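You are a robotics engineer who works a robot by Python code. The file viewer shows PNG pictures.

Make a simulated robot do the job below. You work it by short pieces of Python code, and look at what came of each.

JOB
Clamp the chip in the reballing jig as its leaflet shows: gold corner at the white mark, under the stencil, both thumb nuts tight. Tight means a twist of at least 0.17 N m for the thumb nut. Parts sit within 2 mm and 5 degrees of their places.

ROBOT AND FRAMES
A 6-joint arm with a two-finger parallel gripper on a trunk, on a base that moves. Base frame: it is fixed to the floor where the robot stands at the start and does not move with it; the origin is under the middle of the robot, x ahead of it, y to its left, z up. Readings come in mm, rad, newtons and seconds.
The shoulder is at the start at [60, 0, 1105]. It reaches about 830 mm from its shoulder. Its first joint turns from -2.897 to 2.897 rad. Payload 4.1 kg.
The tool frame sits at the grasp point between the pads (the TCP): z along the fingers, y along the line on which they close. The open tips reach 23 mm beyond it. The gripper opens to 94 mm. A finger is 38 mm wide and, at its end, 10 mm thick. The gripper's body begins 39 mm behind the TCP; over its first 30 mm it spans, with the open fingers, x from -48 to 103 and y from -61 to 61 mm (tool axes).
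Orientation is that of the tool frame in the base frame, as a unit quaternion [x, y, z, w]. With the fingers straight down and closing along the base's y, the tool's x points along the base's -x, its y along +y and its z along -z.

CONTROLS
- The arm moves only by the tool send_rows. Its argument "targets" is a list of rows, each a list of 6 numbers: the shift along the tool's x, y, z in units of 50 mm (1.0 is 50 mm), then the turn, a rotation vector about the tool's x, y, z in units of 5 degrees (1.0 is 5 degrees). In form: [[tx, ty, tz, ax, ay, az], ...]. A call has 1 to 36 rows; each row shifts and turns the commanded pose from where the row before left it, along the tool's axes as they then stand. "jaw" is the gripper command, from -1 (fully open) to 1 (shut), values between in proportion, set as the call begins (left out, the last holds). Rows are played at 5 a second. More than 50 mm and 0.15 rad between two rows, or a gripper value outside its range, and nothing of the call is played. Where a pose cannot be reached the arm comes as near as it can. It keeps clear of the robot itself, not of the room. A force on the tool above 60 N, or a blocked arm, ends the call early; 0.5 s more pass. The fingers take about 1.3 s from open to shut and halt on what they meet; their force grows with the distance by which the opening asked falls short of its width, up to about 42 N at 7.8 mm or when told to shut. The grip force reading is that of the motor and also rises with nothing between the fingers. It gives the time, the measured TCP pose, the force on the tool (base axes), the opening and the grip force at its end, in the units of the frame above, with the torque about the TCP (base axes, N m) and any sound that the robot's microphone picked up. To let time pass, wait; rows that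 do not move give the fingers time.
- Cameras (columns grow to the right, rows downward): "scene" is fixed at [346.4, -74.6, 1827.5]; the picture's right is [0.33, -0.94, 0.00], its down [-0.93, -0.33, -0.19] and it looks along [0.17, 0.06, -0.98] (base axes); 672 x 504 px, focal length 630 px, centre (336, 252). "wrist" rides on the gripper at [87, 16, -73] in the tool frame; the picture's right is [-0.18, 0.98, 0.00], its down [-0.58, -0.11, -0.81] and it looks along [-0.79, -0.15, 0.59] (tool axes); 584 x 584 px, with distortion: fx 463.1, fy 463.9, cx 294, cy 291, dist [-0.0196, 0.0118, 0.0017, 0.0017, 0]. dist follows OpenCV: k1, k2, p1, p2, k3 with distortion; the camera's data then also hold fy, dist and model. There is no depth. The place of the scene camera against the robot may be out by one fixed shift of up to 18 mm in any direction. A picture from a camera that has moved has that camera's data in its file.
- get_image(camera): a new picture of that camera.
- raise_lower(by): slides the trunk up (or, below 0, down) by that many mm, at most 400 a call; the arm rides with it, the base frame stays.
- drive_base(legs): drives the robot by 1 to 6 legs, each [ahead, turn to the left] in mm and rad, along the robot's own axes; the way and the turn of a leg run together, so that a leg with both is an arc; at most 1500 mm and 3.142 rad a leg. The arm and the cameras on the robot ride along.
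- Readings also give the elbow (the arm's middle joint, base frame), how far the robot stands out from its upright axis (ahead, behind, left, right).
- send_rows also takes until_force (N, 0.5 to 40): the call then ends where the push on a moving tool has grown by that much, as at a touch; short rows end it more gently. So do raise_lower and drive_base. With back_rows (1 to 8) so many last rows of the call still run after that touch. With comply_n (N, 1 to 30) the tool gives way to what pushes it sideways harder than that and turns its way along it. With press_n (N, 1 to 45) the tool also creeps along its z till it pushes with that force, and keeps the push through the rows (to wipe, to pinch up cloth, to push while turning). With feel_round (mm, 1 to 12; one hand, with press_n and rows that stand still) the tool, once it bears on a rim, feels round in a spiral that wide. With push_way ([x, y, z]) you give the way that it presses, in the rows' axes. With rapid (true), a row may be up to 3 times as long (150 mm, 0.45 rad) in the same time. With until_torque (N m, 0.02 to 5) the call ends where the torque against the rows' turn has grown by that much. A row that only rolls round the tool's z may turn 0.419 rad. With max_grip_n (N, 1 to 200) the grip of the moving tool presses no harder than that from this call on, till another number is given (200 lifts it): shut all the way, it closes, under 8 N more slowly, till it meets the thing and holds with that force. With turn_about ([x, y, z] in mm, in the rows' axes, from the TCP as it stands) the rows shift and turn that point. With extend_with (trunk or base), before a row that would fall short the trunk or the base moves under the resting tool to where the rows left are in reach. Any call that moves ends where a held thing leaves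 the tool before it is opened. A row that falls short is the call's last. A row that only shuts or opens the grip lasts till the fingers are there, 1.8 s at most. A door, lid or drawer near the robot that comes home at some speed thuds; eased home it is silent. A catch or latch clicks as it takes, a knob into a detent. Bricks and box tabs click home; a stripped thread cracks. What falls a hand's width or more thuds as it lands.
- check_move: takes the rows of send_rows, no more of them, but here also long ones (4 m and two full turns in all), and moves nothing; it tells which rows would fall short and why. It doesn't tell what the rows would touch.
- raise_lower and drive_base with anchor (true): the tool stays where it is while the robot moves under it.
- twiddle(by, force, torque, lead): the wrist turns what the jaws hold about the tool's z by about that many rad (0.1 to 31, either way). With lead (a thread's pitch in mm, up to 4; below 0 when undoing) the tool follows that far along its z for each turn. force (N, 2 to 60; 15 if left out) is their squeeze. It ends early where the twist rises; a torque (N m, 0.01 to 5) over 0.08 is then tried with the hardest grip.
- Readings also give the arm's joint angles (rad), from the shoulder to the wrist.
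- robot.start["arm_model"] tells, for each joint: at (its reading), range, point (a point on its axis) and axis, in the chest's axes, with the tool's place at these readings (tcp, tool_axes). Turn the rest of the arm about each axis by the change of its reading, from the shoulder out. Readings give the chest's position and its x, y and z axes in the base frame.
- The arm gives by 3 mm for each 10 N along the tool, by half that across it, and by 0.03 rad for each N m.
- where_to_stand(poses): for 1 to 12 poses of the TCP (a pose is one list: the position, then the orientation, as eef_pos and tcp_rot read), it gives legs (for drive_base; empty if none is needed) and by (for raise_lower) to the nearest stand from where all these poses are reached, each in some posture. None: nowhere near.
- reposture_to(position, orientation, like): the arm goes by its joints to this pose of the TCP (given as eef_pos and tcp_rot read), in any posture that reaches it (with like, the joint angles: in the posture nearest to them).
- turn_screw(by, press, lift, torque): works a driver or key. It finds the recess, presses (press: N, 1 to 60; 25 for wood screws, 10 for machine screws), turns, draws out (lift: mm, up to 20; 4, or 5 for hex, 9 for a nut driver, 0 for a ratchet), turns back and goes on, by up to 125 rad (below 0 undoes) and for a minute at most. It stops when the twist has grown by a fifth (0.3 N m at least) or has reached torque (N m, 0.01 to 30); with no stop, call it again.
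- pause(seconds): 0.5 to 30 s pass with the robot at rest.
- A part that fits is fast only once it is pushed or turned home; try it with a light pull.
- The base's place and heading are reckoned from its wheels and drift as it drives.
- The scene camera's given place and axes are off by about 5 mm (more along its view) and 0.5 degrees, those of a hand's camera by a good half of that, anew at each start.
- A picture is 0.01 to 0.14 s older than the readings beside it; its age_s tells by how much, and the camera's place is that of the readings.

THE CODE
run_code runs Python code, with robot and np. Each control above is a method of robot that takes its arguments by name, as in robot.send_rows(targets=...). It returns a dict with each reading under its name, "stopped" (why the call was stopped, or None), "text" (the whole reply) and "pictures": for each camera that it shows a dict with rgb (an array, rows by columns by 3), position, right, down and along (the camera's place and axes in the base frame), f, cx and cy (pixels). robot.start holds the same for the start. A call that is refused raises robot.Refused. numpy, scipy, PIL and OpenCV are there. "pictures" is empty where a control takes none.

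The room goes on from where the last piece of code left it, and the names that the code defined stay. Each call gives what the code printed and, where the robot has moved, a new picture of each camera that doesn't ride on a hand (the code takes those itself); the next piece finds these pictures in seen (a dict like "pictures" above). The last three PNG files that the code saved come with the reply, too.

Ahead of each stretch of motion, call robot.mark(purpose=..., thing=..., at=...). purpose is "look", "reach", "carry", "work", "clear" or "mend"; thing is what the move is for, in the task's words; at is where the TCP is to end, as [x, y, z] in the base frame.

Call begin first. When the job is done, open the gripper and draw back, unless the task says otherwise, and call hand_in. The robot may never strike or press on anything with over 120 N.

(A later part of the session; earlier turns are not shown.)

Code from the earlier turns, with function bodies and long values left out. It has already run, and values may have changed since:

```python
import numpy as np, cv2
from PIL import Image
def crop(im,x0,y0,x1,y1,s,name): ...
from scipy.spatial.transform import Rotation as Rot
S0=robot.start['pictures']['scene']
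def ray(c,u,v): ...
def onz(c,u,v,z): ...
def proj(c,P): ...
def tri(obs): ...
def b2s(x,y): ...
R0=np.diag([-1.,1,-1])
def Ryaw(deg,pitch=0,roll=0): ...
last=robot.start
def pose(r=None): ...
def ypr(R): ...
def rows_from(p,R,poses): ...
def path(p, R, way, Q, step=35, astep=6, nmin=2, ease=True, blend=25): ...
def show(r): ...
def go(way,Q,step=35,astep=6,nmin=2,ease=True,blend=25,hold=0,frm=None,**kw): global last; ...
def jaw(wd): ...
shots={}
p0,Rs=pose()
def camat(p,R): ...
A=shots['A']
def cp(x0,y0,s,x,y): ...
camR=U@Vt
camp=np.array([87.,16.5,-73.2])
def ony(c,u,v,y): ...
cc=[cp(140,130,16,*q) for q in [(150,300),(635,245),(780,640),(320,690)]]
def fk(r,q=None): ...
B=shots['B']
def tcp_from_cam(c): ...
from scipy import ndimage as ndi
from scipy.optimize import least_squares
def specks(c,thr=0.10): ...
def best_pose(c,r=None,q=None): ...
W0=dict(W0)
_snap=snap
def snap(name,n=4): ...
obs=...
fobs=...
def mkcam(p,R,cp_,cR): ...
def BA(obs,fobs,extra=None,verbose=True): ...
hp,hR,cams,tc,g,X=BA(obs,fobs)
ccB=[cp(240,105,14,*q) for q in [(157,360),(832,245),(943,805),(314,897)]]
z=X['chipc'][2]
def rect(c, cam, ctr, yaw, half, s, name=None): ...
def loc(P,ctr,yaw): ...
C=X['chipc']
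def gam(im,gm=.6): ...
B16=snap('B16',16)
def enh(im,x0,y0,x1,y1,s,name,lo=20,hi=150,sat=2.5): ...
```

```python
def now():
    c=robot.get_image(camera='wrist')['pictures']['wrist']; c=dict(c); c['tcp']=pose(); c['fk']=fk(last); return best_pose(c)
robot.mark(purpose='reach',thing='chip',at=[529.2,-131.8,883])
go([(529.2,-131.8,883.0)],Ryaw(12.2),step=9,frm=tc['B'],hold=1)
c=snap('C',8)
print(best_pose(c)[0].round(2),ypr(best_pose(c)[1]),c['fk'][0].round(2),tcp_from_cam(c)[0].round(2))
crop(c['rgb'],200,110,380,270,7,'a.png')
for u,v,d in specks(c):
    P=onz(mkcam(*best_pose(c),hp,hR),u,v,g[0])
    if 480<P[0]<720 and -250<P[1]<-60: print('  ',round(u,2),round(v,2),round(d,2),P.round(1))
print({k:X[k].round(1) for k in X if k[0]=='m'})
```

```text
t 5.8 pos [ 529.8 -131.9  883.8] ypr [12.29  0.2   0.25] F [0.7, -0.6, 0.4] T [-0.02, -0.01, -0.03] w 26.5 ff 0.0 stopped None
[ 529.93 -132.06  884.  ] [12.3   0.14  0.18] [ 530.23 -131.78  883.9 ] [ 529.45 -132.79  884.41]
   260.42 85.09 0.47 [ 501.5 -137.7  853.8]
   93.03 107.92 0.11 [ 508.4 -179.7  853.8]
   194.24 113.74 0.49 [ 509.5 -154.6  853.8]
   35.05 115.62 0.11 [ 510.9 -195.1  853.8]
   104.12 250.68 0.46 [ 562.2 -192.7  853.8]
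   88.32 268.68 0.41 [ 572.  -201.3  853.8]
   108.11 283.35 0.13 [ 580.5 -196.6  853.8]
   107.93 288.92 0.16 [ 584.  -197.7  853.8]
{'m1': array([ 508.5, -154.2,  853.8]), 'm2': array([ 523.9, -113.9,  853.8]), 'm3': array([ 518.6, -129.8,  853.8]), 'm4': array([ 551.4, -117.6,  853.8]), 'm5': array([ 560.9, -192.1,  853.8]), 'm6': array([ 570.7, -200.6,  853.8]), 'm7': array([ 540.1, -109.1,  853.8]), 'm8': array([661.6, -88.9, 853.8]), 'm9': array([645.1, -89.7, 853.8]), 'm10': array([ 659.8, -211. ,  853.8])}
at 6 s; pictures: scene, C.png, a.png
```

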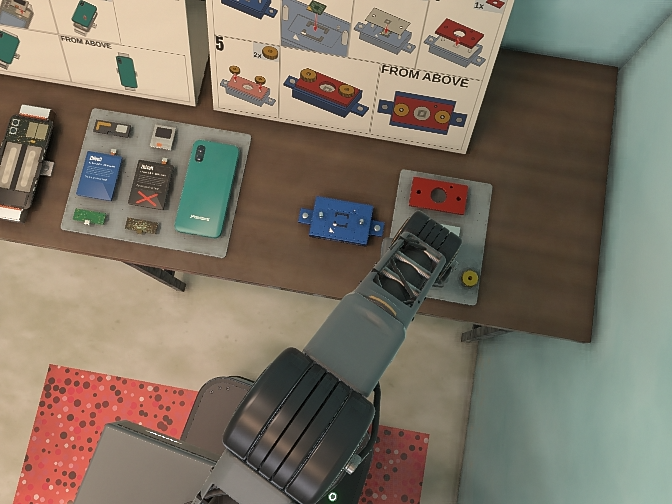

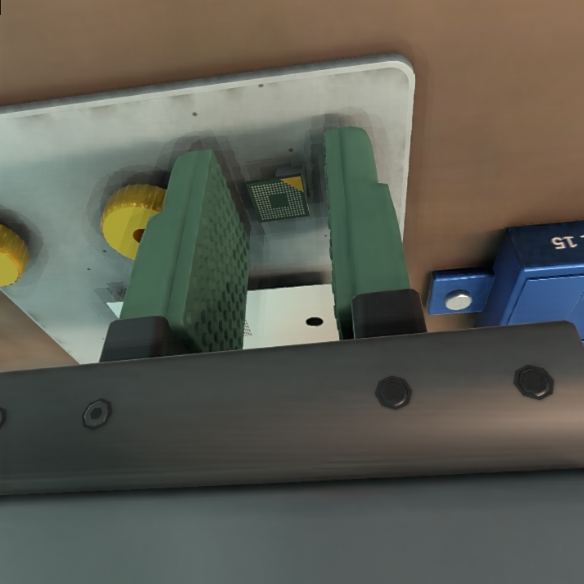

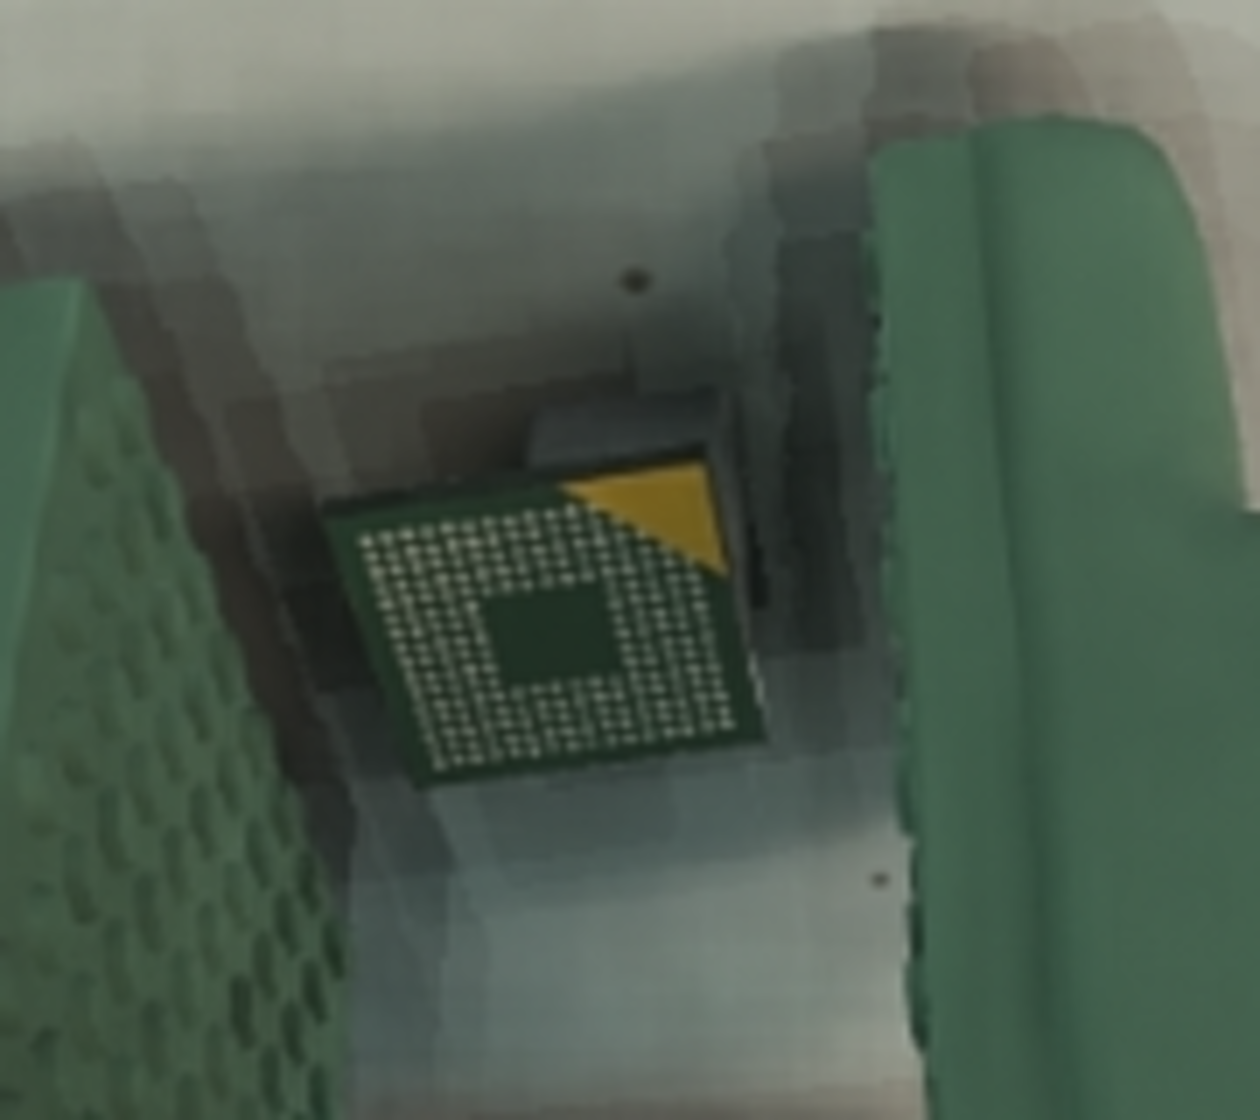

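```python
Cc=shots['C']
def blob(c,u,v,r=4,sign=1):
    g_=c['rgb'].astype(float).mean(2); x,y=int(round(u)),int(round(v))
    for it in range(2):
        bg=np.median(g_[y-r-2:y+r+3,x-r-2:x+r+3]); d=sign*(bg-g_[y-r:y+r+1,x-r:x+r+1]); wv=np.maximum(d-.3*d.max(),0); yy,xx=np.mgrid[-r:r+1,-r:r+1]
        u,v=x+(wv*xx).sum()/wv.sum(),y+(wv*yy).sum()/wv.sum(); x,y=int(round(u)),int(round(v))
    return u,v
obs['m1']['C']=(194.24,113.74,.2); obs['m5']['C']=(104.12,250.68,.2); obs['m6']['C']=(88.32,268.68,.2)
obs['m11']={'C':(260.42,85.09,.2),'B':(264.07,39.8,.2)}
obs['m3']['C']=(*blob(Cc,*cp(200,110,7,635,280),3),.2); obs['m4']['C']=(*blob(Cc,*cp(200,110,7,880,880),2),.25)
obs['m4']['B']=(*blob(B16,*cp(200,80,6,731,630),2),.2); obs['m3']['A']=(*blob(A,*cp(140,130,16,573,20),2),.25)
obs['chipc']['C']=(*cp(200,110,7,551,636),.25)
def hole(c,u,v,r):
    g_=c['rgb'].astype(float).mean(2); x,y=int(round(u)),int(round(v))
    pch=g_[y-r:y+r+1,x-r:x+r+1]; hi=np.percentile(pch,80); lo=pch.min()
    wv=np.clip((hi-pch)/(hi-lo),0,1); wv=np.clip((wv-.25)/.5,0,1); yy,xx=np.mgrid[-r:r+1,-r:r+1]
    return x+(wv*xx).sum()/wv.sum(),y+(wv*yy).sum()/wv.sum()
obs['sthL']['C']=(*hole(Cc,314,321,11),.25); obs['sthL']['B']=(*hole(B16,312,270,11),.25); obs['sthL']['A']=(*hole(A,205,245,9),.25)
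print(obs['sthL'])
hp,hR,cams,tc,g,X=BA(obs,fobs)
C=X['chipc']
print('chip in tool',tc['C'][1].T@(C-tc['C'][0]))
Image.fromarray(np.hstack([gam(rect(B16,cams['B'],C,12.2,(9,9),36)),gam(rect(Cc,cams['C'],C,12.2,(9,9),36))])).save('a.png')
```

```text
{'A': (np.float64(205.11919752271092), np.float64(245.0365723007382), 0.25), 'B': (np.float64(311.8834480752448), np.float64(269.8496719350981), 0.25), 'S': (411.5833333333333, 232.58333333333331, 0.4), 'C': (np.float64(314.0750264287047), np.float64(321.21966917480256), 0.25)}
cost 10.776157809762694 n 74
hp [ 85.94  19.16 -74.64] rot [-0.04  0.04 -0.19] sd [0.38 0.25 0.5  0.1  0.09 0.09]
scene [ 5.31 -1.04  5.78 -0.16  0.08  0.03]
g [854.09   1.05  18.8   22.81 -28.97] [0.85 0.15 0.2  0.25 0.41]
0 [ 250.08 -319.78 1187.97] [ 0.01 -0.01 -0.01] [-0.04  0.06  0.    0.01 -0.    0.01]
A [468.76 -79.68 974.02] [15.94  0.16 -0.22] [-0.15 -0.25 -0.13  0.01  0.01 -0.02]
B [ 527.74 -131.95  910.11] [12.25 -0.24  0.3 ] [ 0.54 -0.02  0.44 -0.   -0.02  0.  ]
C [ 529.66 -131.87  883.73] [12.31  0.15  0.17] [-0.27  0.2  -0.28 -0.01  0.01  0.01]
chipc [ 529.83 -132.95  862.26] [0.77 0.27 0.92]
sthL [ 592.3  -118.94  861.33] [1.   0.31 0.87]
stc3 [ 581.8  -195.99  861.11] [1.15 0.62 1.03]
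nut2 [ 553.53 -226.2   866.97] [0.8  0.64 0.81]
nut1 [ 539.7  -171.13  867.62] [1.12 0.52 1.29]
redhL [ 657.83 -107.88  868.23] [1.51 0.44 1.08]
redhR [ 668.23 -171.3   868.06] [1.6  0.68 1.44]
jrec [553.14 -55.4  870.3 ] [0.99 0.49 1.02]
jseam [550.26 -35.5  870.13] [0.94 0.57 0.99]
jbr [586.42 -15.99 869.77] [1.2  0.7  1.05]
jbr2 [571.33 -19.07 870.56] [1.08 0.66 1.02]
jpin [593.94 -22.14 873.34] [1.13 0.6  0.95]
jstR [579.37 -38.92 887.56] [1.23 0.64 1.  ]
jtri [551.4    1.92 870.39] [1.39 0.79 1.48]
[('t', 94, array([-0.75,  0.02]))]
chip in tool [ 1.06787692e-02 -1.15697112e+00  2.14676453e+01]
at 6 s; pictures: a.png
```

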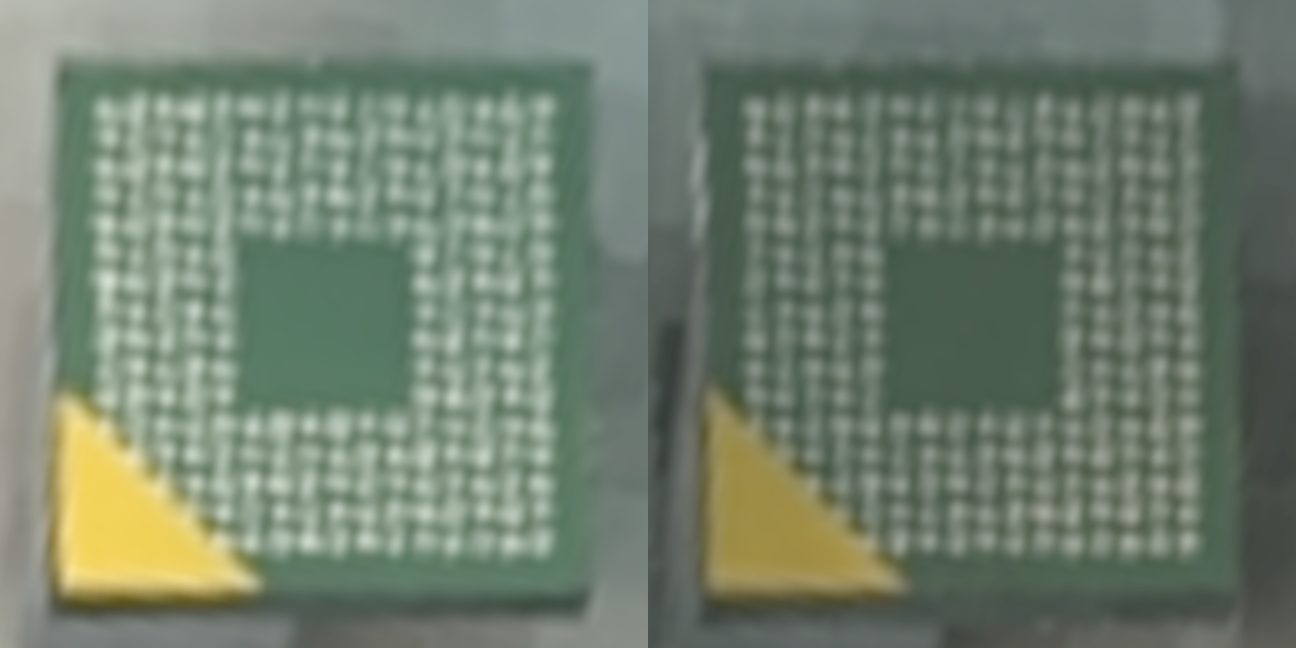

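```python
from scipy.optimize import minimize
ii,jj=np.meshgrid(np.arange(16)-7.5,np.arange(16)-7.5,indexing='ij')
keep=~((abs(ii)<3)&(abs(jj)<3))&((jj-ii)<10.1)
GI,GJ=ii[keep],jj[keep]
def gridfit(c,cam,ctr,yaw,pitch=.8,mask=None,search=True):
    g_=c['rgb'].astype(float).mean(2); hpz=ndi.gaussian_filter(g_,.3)-ndi.gaussian_filter(g_,1.5); sp=ndi.spline_filter(hpz,3)
    m=np.ones(len(GI),bool) if mask is None else mask
    def f(x):
        a=np.radians(x[2]); P=np.stack([x[0]+x[3]*(GI*np.cos(a)-GJ*np.sin(a)),x[1]+x[3]*(GI*np.sin(a)+GJ*np.cos(a)),np.full(len(GI),ctr[2])],1)[m]
        uv=proj(cam,P); return -ndi.map_coordinates(sp,[uv[:,1],uv[:,0]],order=3,prefilter=False).mean()
    best=None
    for dx in ((-.25,0,.25) if search else (0,)):
        for dy in ((-.25,0,.25) if search else (0,)):
            x0=np.array([ctr[0]+dx,ctr[1]+dy,yaw,pitch])
            s=minimize(f,x0,method='Nelder-Mead',options=dict(initial_simplex=np.vstack([x0,x0+np.diag([.1,.1,.5,.005])]),xatol=1e-4,fatol=1e-5))
            if best is None or s.fun<best.fun: best=s
    return best.x,best.fun
for v,c in (('B',B16),('C',Cc)): print(v,gridfit(c,cams[v],C,12.2))
for v,c in (('B',B16),('C',Cc)):
    im=rect(c,cams[v],C,12.2,(9,9),40).astype(float)
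    gr=im[...,1]-(im[...,0]+im[...,2])/2; lum=im.mean(2)
    for nm,prof in (('y',lum[120:300].mean(0)),('x',lum[:,420:600].mean(1))):
        d=np.gradient(prof); t=9-(np.arange(len(prof))+.5)/40
        for lo,hi in ((6.9,8.6),(-8.6,-6.9)):
            k=np.where((t>lo)&(t<hi))[0]; print(v,nm,[(round(t[j],2),round(d[j],2)) for j in k if abs(d[j])>=abs(d[j-1]) and abs(d[j])>=abs(d[j+1]) and abs(d[j])>.4])
```

```text
B (array([ 529.79550783, -132.96390533,   12.17244701,    0.8018819 ]), np.float64(-41.247740064543734))
C (array([ 529.78228086, -132.96278024,   12.13209654,    0.80130231]), np.float64(-28.224297823854823))
B y [(np.float64(7.54), np.float64(-3.63))]
B y [(np.float64(-7.51), np.float64(1.41))]
B x [(np.float64(7.36), np.float64(-1.65)), (np.float64(7.31), np.float64(-1.67))]
B x [(np.float64(-7.49), np.float64(-1.43)), (np.float64(-8.19), np.float64(1.91))]
C y [(np.float64(7.76), np.float64(2.01)), (np.float64(7.39), np.float64(-3.36))]
C y []
C x [(np.float64(7.26), np.float64(-1.5))]
C x [(np.float64(-7.41), np.float64(-0.62)), (np.float64(-7.49), np.float64(-0.64)), (np.float64(-7.56), np.float64(-0.54)), (np.float64(-8.31), np.float64(0.9))]
at 6 s; pictures: none, as the robot has not moved
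```

```python
last=robot.send_rows(targets=[[0.]*6]*6,jaw=1,max_grip_n=4); show(last); print(last['text'])
c=snap('D',8)
crop(c['rgb'],200,110,380,270,7,'a.png')
```

```text
t 8.5 pos [ 529.9 -131.9  883.5] ypr [11.93  0.13 -0.1 ] F [0.0, 0.3, 0.1] T [-0.01, 0.01, 0.01] w 14.3 ff 5.4 stopped None
time: 8.5
eef_pos: [529.9, -131.9, 883.5]
tcp_rot: [-0.104, 0.995, -0.001, -0.001]
wrist_force: [0.0, 0.3, 0.1]
mean force: [-0.02, 0.03, 0.1]
ft_torque: [-0.01, 0.01, 0.01]
width: 14.3
finger_force: 5.4
joint angles: [0.272, 0.791, 0.0, 1.669, -0.005, 0.682, -0.476]
elbow: [298.4, -67.1, 1300.9]
joints allow a turn about the tool's z of: [3.491, -2.443]
trunk travel left (down, up): [-535.0, 55.0]
robot x, y, heading: [1.9, 0.4, -0.002]
stands out: [583.0, 255.0, 271.0, 268.0]
chest position: [0.3, -0.1, 1105.4]
chest axes: [[1.0, 0.0, 0.0], [0.0, 1.0, 0.0], [0.0, 0.0, 1.0]]
at 9 s; pictures: scene, D.png, a.png
```

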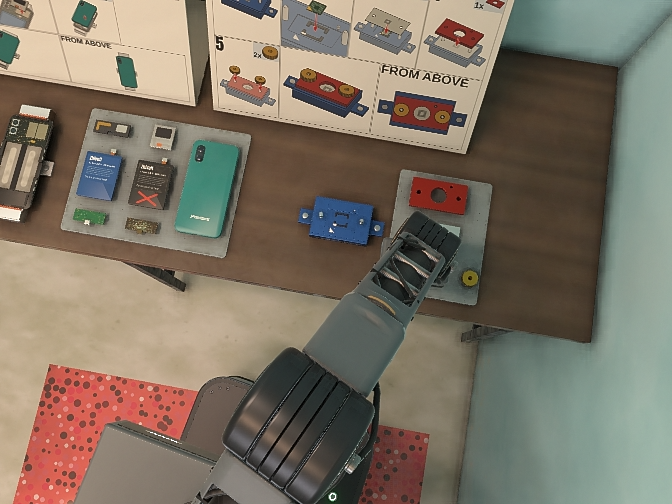

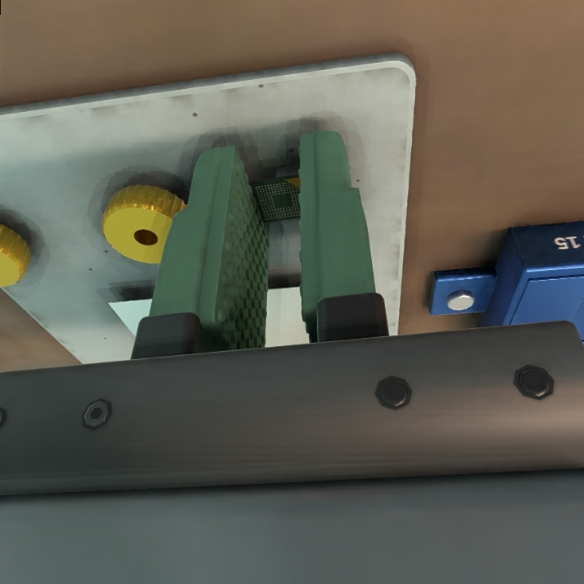

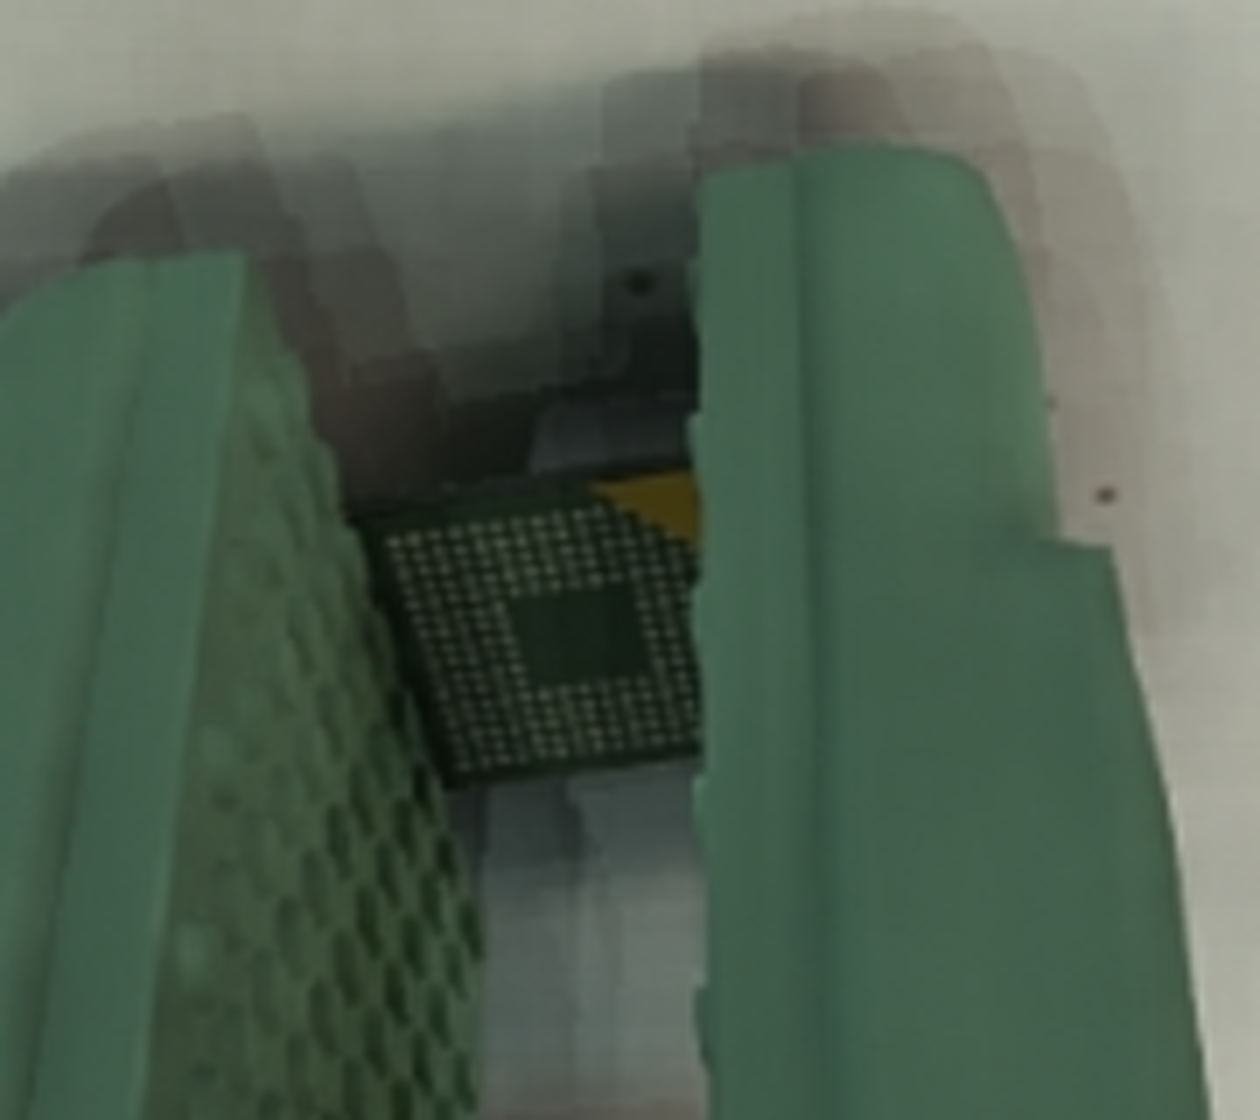

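```python
robot.mark(purpose='carry',thing='chip',at=[573.5,-7.5,893.5])
go([(530,-131,925),(562,-40,942),(573.5,-7.5,938)],Ryaw(9.5),step=30,frm=now(),hold=1)
c=snap('E',12)
print(best_pose(c)[0].round(2),ypr(best_pose(c)[1]))
crop(c['rgb'],190,30,390,240,6,'a.png')
```

```text
t 10.5 pos [572.7  -7.6 937.7] ypr [ 9.76  0.35 -0.08] F [-0.4, 1.2, 1.3] T [0.04, -0.02, -0.02] w 14.3 ff 5.4 stopped None
[572.54  -7.03 938.49] [ 9.84  0.23 -0.04]
at 11 s; pictures: scene, E.png, a.png
```

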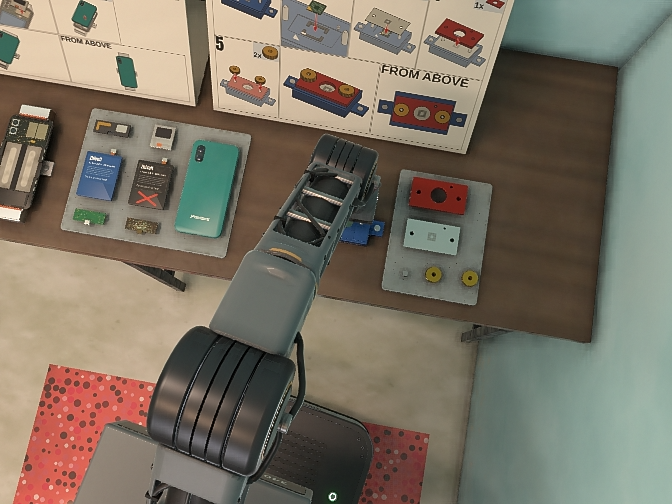

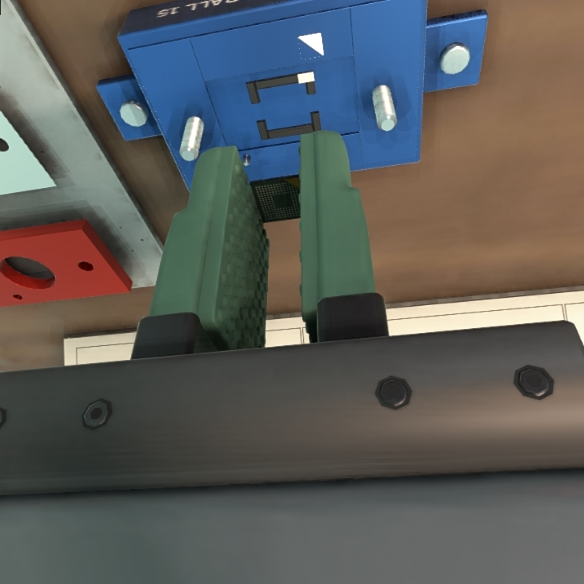

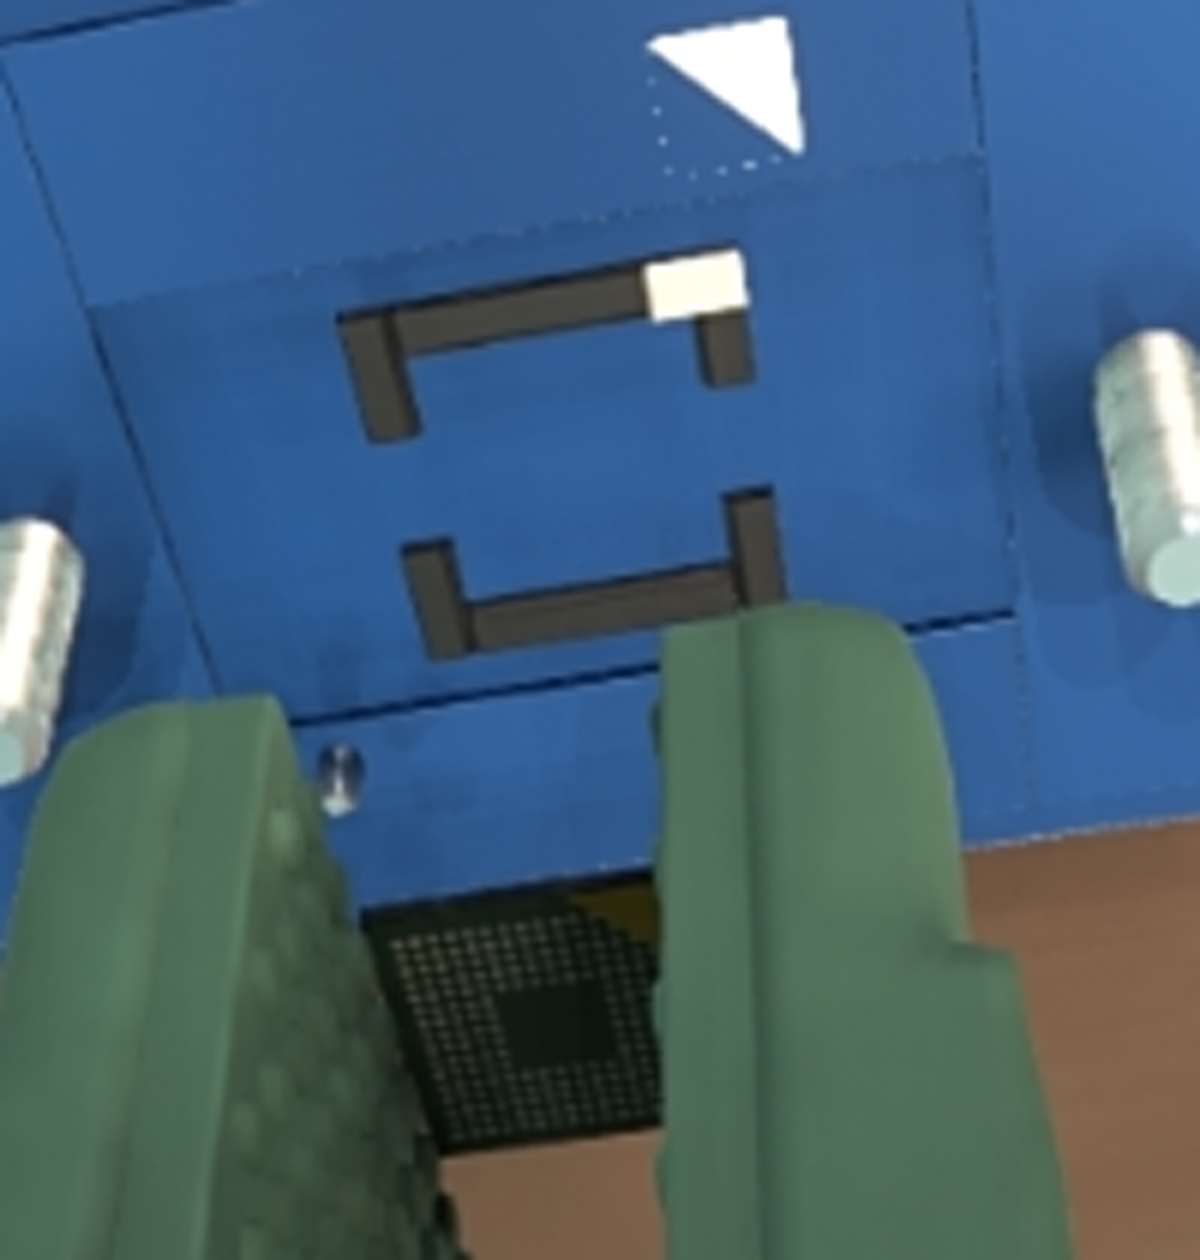

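```python
E=shots['E']
camE=mkcam(*best_pose(E),hp,hR)
rect(E,camE,(573.5,-7.5,870.2),9.5,(34,48),14,'a.png')
im=rect(E,camE,(573.5,-7.5,870.2),9.5,(15,15),40)
Image.fromarray(np.clip((im.astype(float)-20)*2.2,0,255).astype(np.uint8)).save('b.png')
crop(E['rgb'],90,0,500,200,3,'c.png')
```

```text
at 11 s; pictures: a.png, b.png, c.png
```

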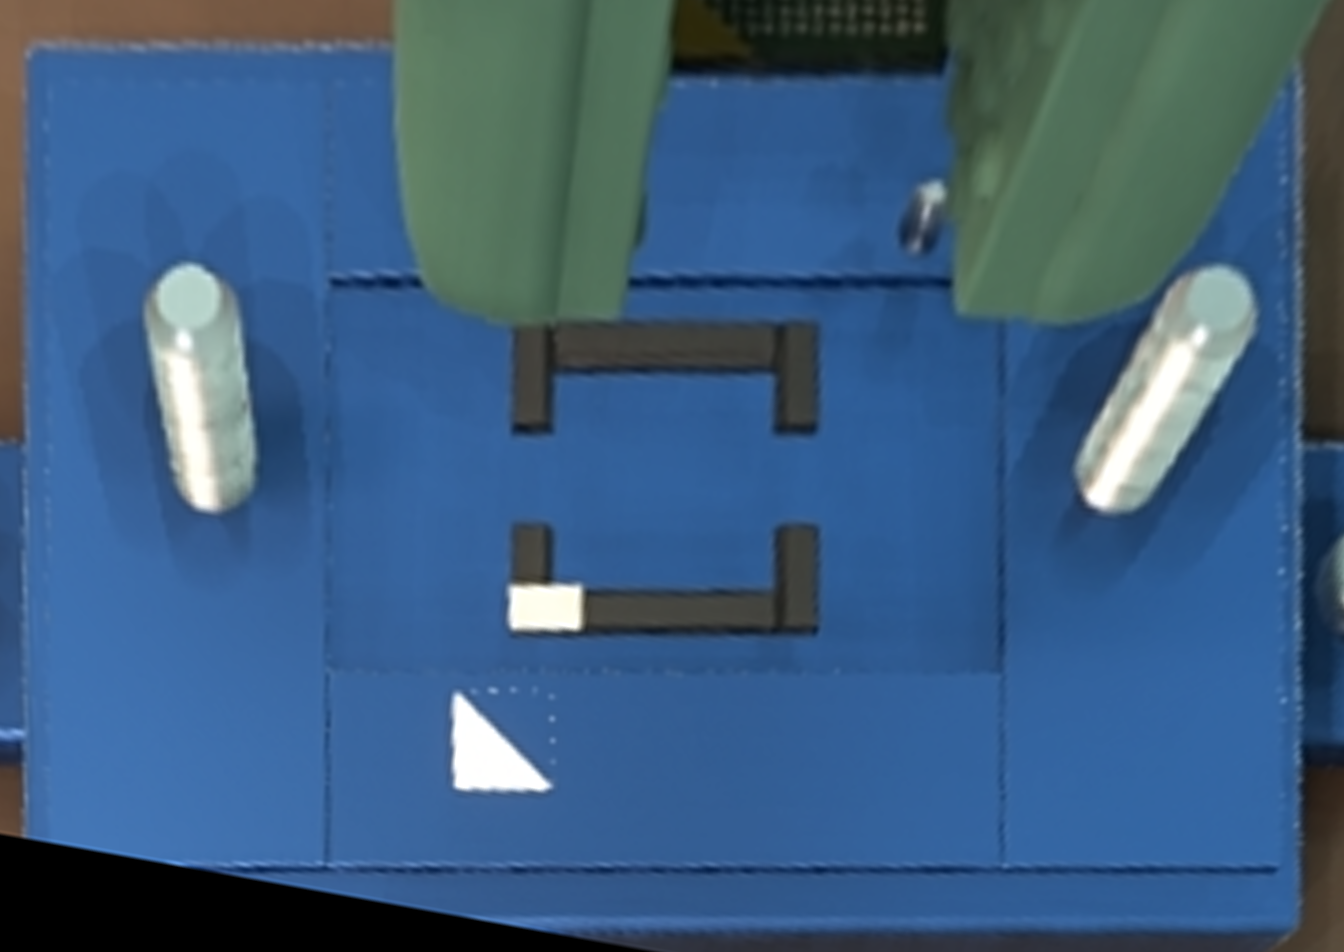

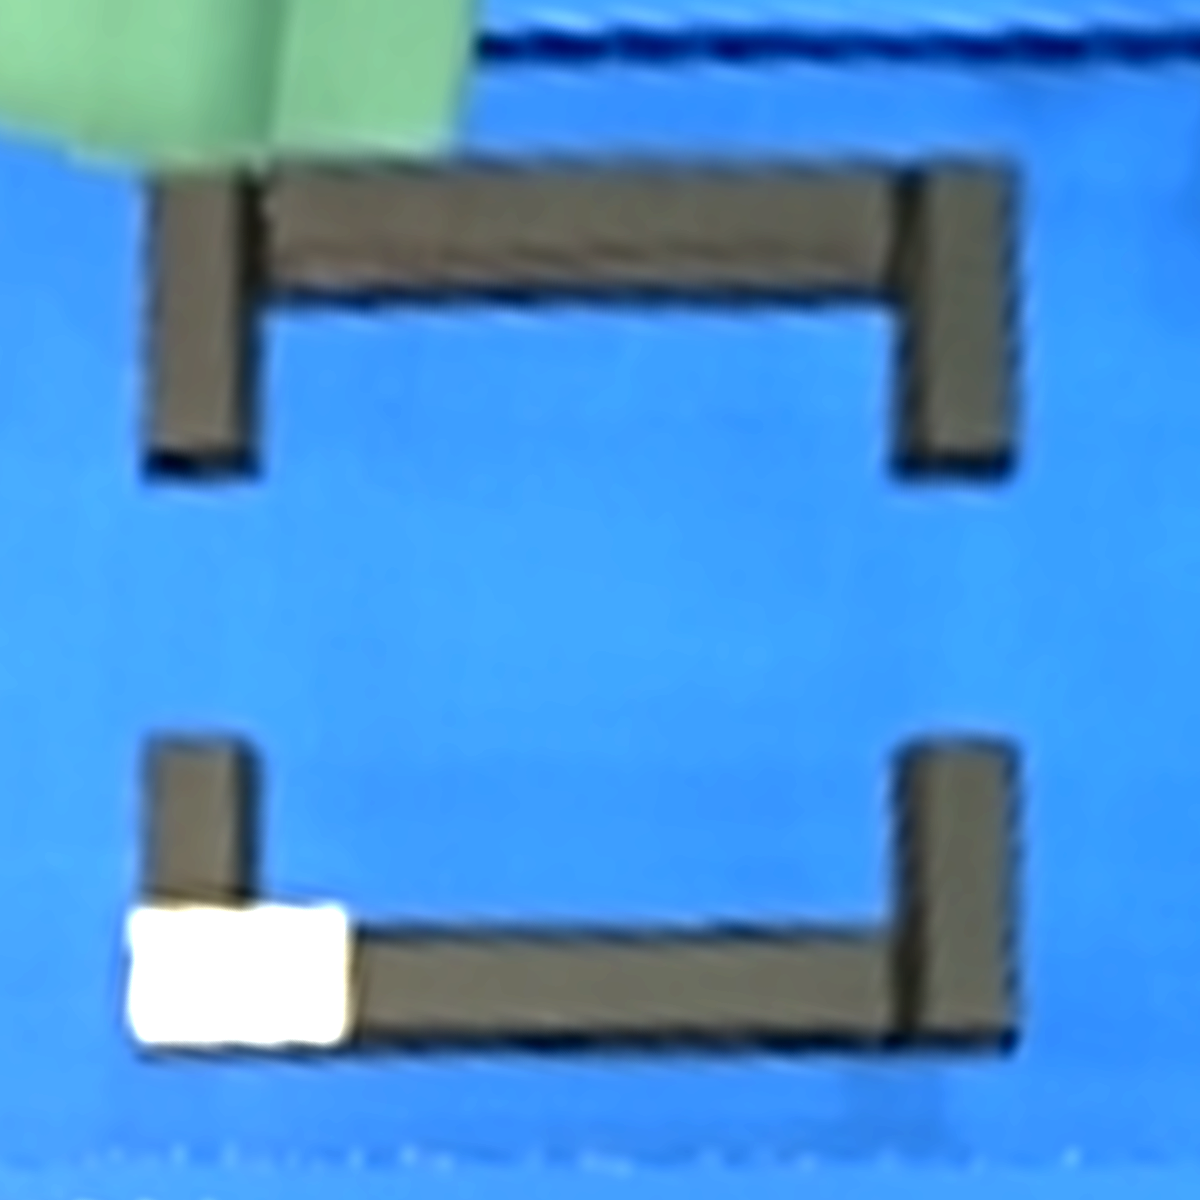

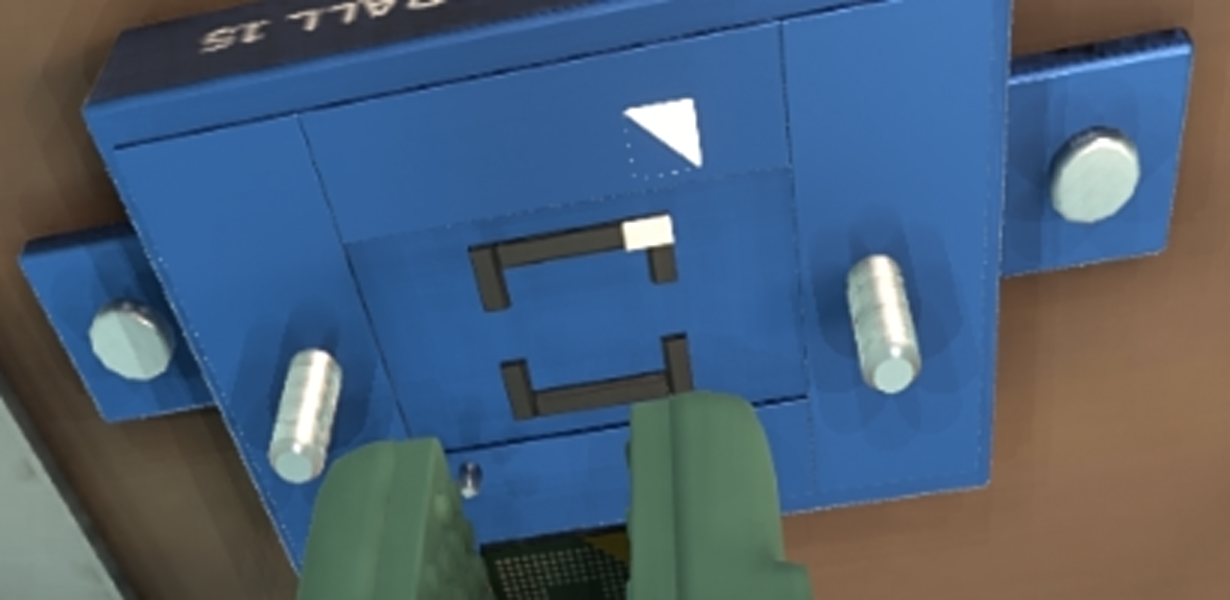

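```python
def unrect(cam,ctr,yaw,half,s,px,py):
    xl=half[0]-(py+.5)/s; yl=half[1]-(px+.5)/s; a=np.radians(yaw)
    return tuple(proj(cam,(ctr[0]+xl*np.cos(a)-yl*np.sin(a),ctr[1]+xl*np.sin(a)+yl*np.cos(a),ctr[2]))[0])
uE=lambda px,py: unrect(camE,(573.5,-7.5,870.2),9.5,(34,48),14,px,py)
def bright(c,u,v,r):
    g_=c['rgb'].astype(float)[...,0]; x,y=int(round(u)),int(round(v)); pch=g_[y-r:y+r+1,x-r:x+r+1]; lo=np.percentile(pch,30); hi=pch.max()
    wv=np.clip(((pch-lo)/(hi-lo)-.25)/.5,0,1); yy,xx=np.mgrid[-r:r+1,-r:r+1]
    return x+(wv*xx).sum()/wv.sum(),y+(wv*yy).sum()/wv.sum()
obs['jtri']['E']=(*bright(E,314,42,16),.25); obs['jtri']['A']=(*bright(A,425,222,8),.25)
obs['jrec']['E']=(*uE(1279,866),.5); obs['jseam']['E']=(*uE(1002,865),.5)
obs['jbr']['E']=(*uE(819,322),.4); obs['jbr2']['E']=(*uE(818,524),.4)
obs['jpin']['E']=(*uE(935,190),.5); obs['jstR']['E']=(*uE(1216,298),.3)
obs['jstL']={'E':(*uE(188,295),.3),'A':(*cp(300,170,6,962,595),.6)}
obs['jwh']={'E':(*uE(546,607),.3),'A':(*cp(300,170,6,691,395),.3),'S':(*b2s(298,385),.5)}
obs['redhL']['E']=(85.7,266.2,.5)
obs['jscrR']={'E':(*cp(90,0,3,128,345),.5),'B':(*cp(400,160,7,303,638),.4),'C':(460.5,301.5,.6),'S':(*b2s(552,408),.5)}
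obs['jscrL']={'E':(*cp(90,0,3,1096,181),.5),'S':(*b2s(121,332),.5)}
fobs+= [(14.3,-1,'n',*cp(200,110,7,246,251)),(14.3,1,'n',*cp(200,110,7,700,178))]
hp,hR,cams,tc,g,X=BA(obs,fobs)
print('studs',np.linalg.norm(X['jstL']-X['jstR']),np.linalg.norm(X['redhL']-X['redhR']))
ct=mkcam(np.zeros(3),np.eye(3),hp,hR)
def onx(c,u,v,x):
    o,d=ray(c,u,v); return o+d*(x-o[0])/d[0]
for q in [(700,178),(797,160),(880,144),(950,155),(985,185),(1020,260),(1040,350),(1057,535),(1110,548)]: print(q,onx(ct,*cp(200,110,7,*q),19).round(1))
```

```text
cost 20.117411295819924 n 104
hp [ 85.96  19.17 -74.53] rot [-0.04  0.02 -0.2 ] sd [0.34 0.22 0.43 0.09 0.09 0.08]
scene [ 3.44 -1.18  5.54 -0.16 -0.04  0.09]
g [854.     1.05  18.79  22.81 -28.89] [0.67 0.1  0.2  0.25 0.39]
0 [ 250.07 -319.81 1187.95] [ 0.01 -0.01 -0.01] [-0.06  0.03 -0.02  0.    0.    0.01]
A [468.62 -79.58 974.15] [15.96  0.15 -0.23] [-0.28 -0.16 -0.    0.    0.01 -0.01]
B [ 527.68 -131.88  910.28] [12.27 -0.24  0.31] [ 0.48  0.05  0.61  0.01 -0.02  0.02]
C [ 529.69 -131.8   883.77] [12.29  0.14  0.16] [-0.24  0.26 -0.23 -0.02 -0.01 -0.01]
E [572.69  -7.2  938.25] [ 9.84  0.25 -0.03] [ 0.15 -0.18 -0.24  0.01  0.02  0.  ]
chipc [ 529.96 -132.84  862.15] [0.61 0.26 0.76]
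sthL [ 592.52 -118.8   861.26] [0.75 0.29 0.71]
stc3 [ 582.03 -195.95  861.04] [0.97 0.56 0.91]
nut2 [ 553.68 -226.18  866.93] [0.65 0.56 0.69]
nut1 [ 539.89 -171.09  867.48] [1.   0.5  1.19]
redhL [ 658.37 -107.68  868.11] [0.88 0.4  0.75]
redhR [ 668.53 -171.19  867.95] [1.27 0.63 1.26]
jrec [553.33 -55.05 870.06] [0.52 0.27 0.63]
jseam [549.99 -35.44 870.36] [0.52 0.28 0.64]
jbr [585.94 -16.14 870.27] [0.63 0.31 0.69]
jbr2 [571.78 -18.51 870.23] [0.58 0.3  0.67]
jpin [593.72 -22.18 873.76] [0.65 0.32 0.68]
jstR [579.23 -38.79 887.72] [0.58 0.28 0.62]
jtri [551.56   1.98 870.35] [0.57 0.32 0.75]
jstL [569.43  24.87 886.75] [0.86 0.44 1.09]
jwh [ 5.6261e+02 -3.2000e-01  8.7047e+02] [0.62 0.32 0.79]
jscrR [582.81 -64.54 857.9 ] [0.59 0.3  0.65]
jscrL [563.65  50.12 858.46] [1.47 1.01 2.8 ]
[('jscrR', 'C', array([-1.63,  0.35])), ('t', 94, array([-1.  ,  0.09]))]
studs 64.41506508574103 64.31420270326109
(700, 178) [19.   8.2 22.4]
(797, 160) [19.  11.6 22.5]
(880, 144) [19.  14.5 22.7]
(950, 155) [19.  16.8 21.4]
(985, 185) [19.  17.9 19.5]
(1020, 260) [19.  18.8 15.2]
(1040, 350) [19.  19.1 10.4]
(1057, 535) [19.  19.   1.6]
(1110, 548) [19.  20.5  0.7]
at 11 s; pictures: none, as the robot has not moved
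```

```python
def prof(c,cam,a,b,n,half=1.5,step=.04,ch=None):
    a,b,n=map(lambda q:np.array(q,float),(a,b,n)); t=np.arange(-half,half+1e-6,step); s=np.linspace(0,1,max(8,int(np.linalg.norm(b-a)*5)))
    P=a+(b-a)*s[:,None,None]+n*t[None,:,None]; uv=proj(cam,P.reshape(-1,3))
    g_=c['rgb'].astype(float); g_=g_.mean(2) if ch is None else g_@np.array(ch,float)
    return t,ndi.map_coordinates(g_,[uv[:,1],uv[:,0]],order=3,mode='nearest').reshape(len(s),len(t)).mean(0)
def peak(t,y):
    i=int(np.argmax(y[3:-3]))+3; p=np.polyfit(t[i-3:i+4]-t[i],y[i-3:i+4],2); return t[i]-p[1]/(2*p[0]),y[i]
JC=np.array([573.55,-7.3,870.3]); JY=9.5
def J(x,y,z=0,C=None,Y=None):
    return (JC if C is None else C)+Rot.from_euler('z',JY if Y is None else Y,degrees=True).apply([x,y,z])
def edge(c,cam,a,b,kind,half=1.2,ch=None):
    # a,b in jig frame; normal = +x for lines along y, +y for lines along x
    A_,B_=J(*a),J(*b); n=J(1,0)-J(0,0) if abs(a[0]-b[0])<1e-6 else J(0,1)-J(0,0)
    t,y=prof(c,cam,A_,B_,n,half,ch=ch)
    f={'dark':-y,'light':y,'up':np.gradient(y,t),'down':-np.gradient(y,t)}[kind]
    o,s=peak(t,f); return o,s
bl=(-1,0,1)
for nm,a,b,k,ch in [('L out far',(4,10.9),(9,10.9),'up',bl),('L out near',(-7,10.9),(-4,10.9),'up',bl),('R out far',(4,-10.9),(10,-10.9),'down',bl),('R out near',(-10,-10.9),(-4,-10.9),'down',bl),
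 ('L in far',(4,7.9),(7,7.9),'down',bl),('R in far',(4,-7.9),(7,-7.9),'up',bl),('R in near',(-7,-7.9),(-4,-7.9),'up',bl),
 ('far out',(10.9,-10),(10.9,2),'up',bl),('far in',(7.9,-7),(7.9,7),'down',bl),('near in',(-7.9,-7),(-7.9,5),'up',bl),('near out',(-10.9,-10),(-10.9,5),'down',bl),
 ('gap near R',(-3.5,-10.5),(-3.5,-8.8),'up',bl),('gap far R',(3.5,-10.5),(3.5,-8.8),'down',bl),
 ('seamL near',(-27,24),(-15,24),'dark',None),('seamR near',(-27,-24),(-15,-24),'dark',None),('seamR mid',(-13,-24),(10,-24),'dark',None),
 ('front L',(-28,5),(-28,25),'dark',None),('front R',(-28,-43),(-28,-25),'dark',None),('recess far L',(14,19),(14,23),'dark',None),('recess far R',(14,-19),(14,0),'dark',None),
 ('tri L',(-21,15),(-18,15),'down',None),('tri front',(-22,10.5),(-22,14),'up',None),
 ('body L',(-20,46),(25,46),'down',bl),('body R',(-25,-46),(-10,-46),'up',bl),('body far',(31,22),(31,44),'down',bl)]:
    o,s=edge(E,cams['E'],a,b,k,ch=ch); base=a[0] if a[0]==b[0] else a[1]; print(nm,round(base+o,2),round(s,1))
# chip in the tool frame: use a frame with z up (x forward): F = tool*R0
cF=mkcam(np.zeros(3),R0,hp,hR)
msk=GJ<4
for n in('D','E'): print(n,gridfit(shots[n],cF,(0,-.1,-21.35),0,.8,mask=msk))
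print('C',gridfit(Cc,cF,(0,-1.15,-21.35),0,.8))
```

```text
L out far 11.09 99.6
L out near 11.12 105.9
R out far -10.7 96.6
R out near -10.7 101.4
L in far 8.2 89.9
R in far -7.6 93.4
R in near -7.61 98.2
far out 10.84 80.0
far in 7.2 85.5
near in -8.3 98.5
near out -11.46 91.1
gap near R -3.6 95.2
gap far R 2.83 81.0
seamL near 24.24 -88.5
seamR near -23.78 -87.3
seamR mid -23.74 -68.9
front L -28.26 -62.8
front R -28.27 -57.6
recess far L 13.59 -43.7
recess far R 13.61 -40.2
tri L 15.28 430.8
tri front -22.53 368.9
body L 45.68 85.0
body R -44.95 64.5
body far 30.43 99.2
D (array([ 0.06923624, -0.03017136, -0.06600227,  0.80366167]), np.float64(-16.55107607990164))
E (array([ 0.07787539, -0.03389825, -0.07413055,  0.80374155]), np.float64(-14.842460343610442))
C (array([-0.19199017, -1.09046949, -0.13437371,  0.80069986]), np.float64(-28.212670222684444))
at 11 s; pictures: none, as the robot has not moved
```

```python
JC=np.array([573.52,-7.08,870.3])
# template offsets of the edges, from picture E
EDG=[('near in',(-7.9,-6),(-7.9,2),'up',bl),('near out',(-10.9,-6),(-10.9,2),'down',bl),
 ('seamL near',(-27,24),(-15,24),'dark',None),('seamR near',(-27,-24),(-15,-24),'dark',None),
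 ('front L',(-28,5),(-28,25),'dark',None),('front R',(-28,-43),(-28,-25),'dark',None),('front M',(-28,-20),(-28,0),'dark',None),
 ('body L',(-20,45.4),(20,45.4),'down',bl),('body R',(-25,-45.2),(-10,-45.2),'up',bl),('body far',(30.4,34),(30.4,44),'down',bl)]
T0={nm:edge(E,cams['E'],a,b,k,ch=ch)[0] for nm,a,b,k,ch in EDG}; print(T0)
tgt=J(0.1,0,28.4)
go([tgt],Ryaw(9.55),step=12,frm=tc['E'],hold=1)
F=snap('F',12); bpF=best_pose(F); print(loc(bpF[0],JC,JY).round(2),ypr(bpF[1]))
camF=mkcam(*bpF,hp,hR)
rect(F,camF,JC,JY,(40,52),12,'a.png')
crop(F['rgb'],200,110,380,270,7,'b.png')
```

```text
{'near in': np.float64(-0.4158987854155612), 'near out': np.float64(-0.5690889945198598), 'seamL near': np.float64(0.016665305702623655), 'seamR near': np.float64(-0.005383472291316753), 'front L': np.float64(-0.2676198870932365), 'front R': np.float64(-0.275817416424706), 'front M': np.float64(-0.26929090994859806), 'body L': np.float64(0.03786157851578373), 'body R': np.float64(0.03311988463717648), 'body far': np.float64(0.027844097723686057)}
t 11.9 pos [575.7  -8.2 899. ] ypr [ 9.4  -0.12  0.1 ] F [0.5, 0.9, 0.2] T [-0.03, 0.0, 0.02] w 14.3 ff 5.4 stopped None
[ 1.93 -1.09 28.86] [ 9.34 -0.22  0.13]
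at 12 s; pictures: scene, F.png, a.png, b.png
```

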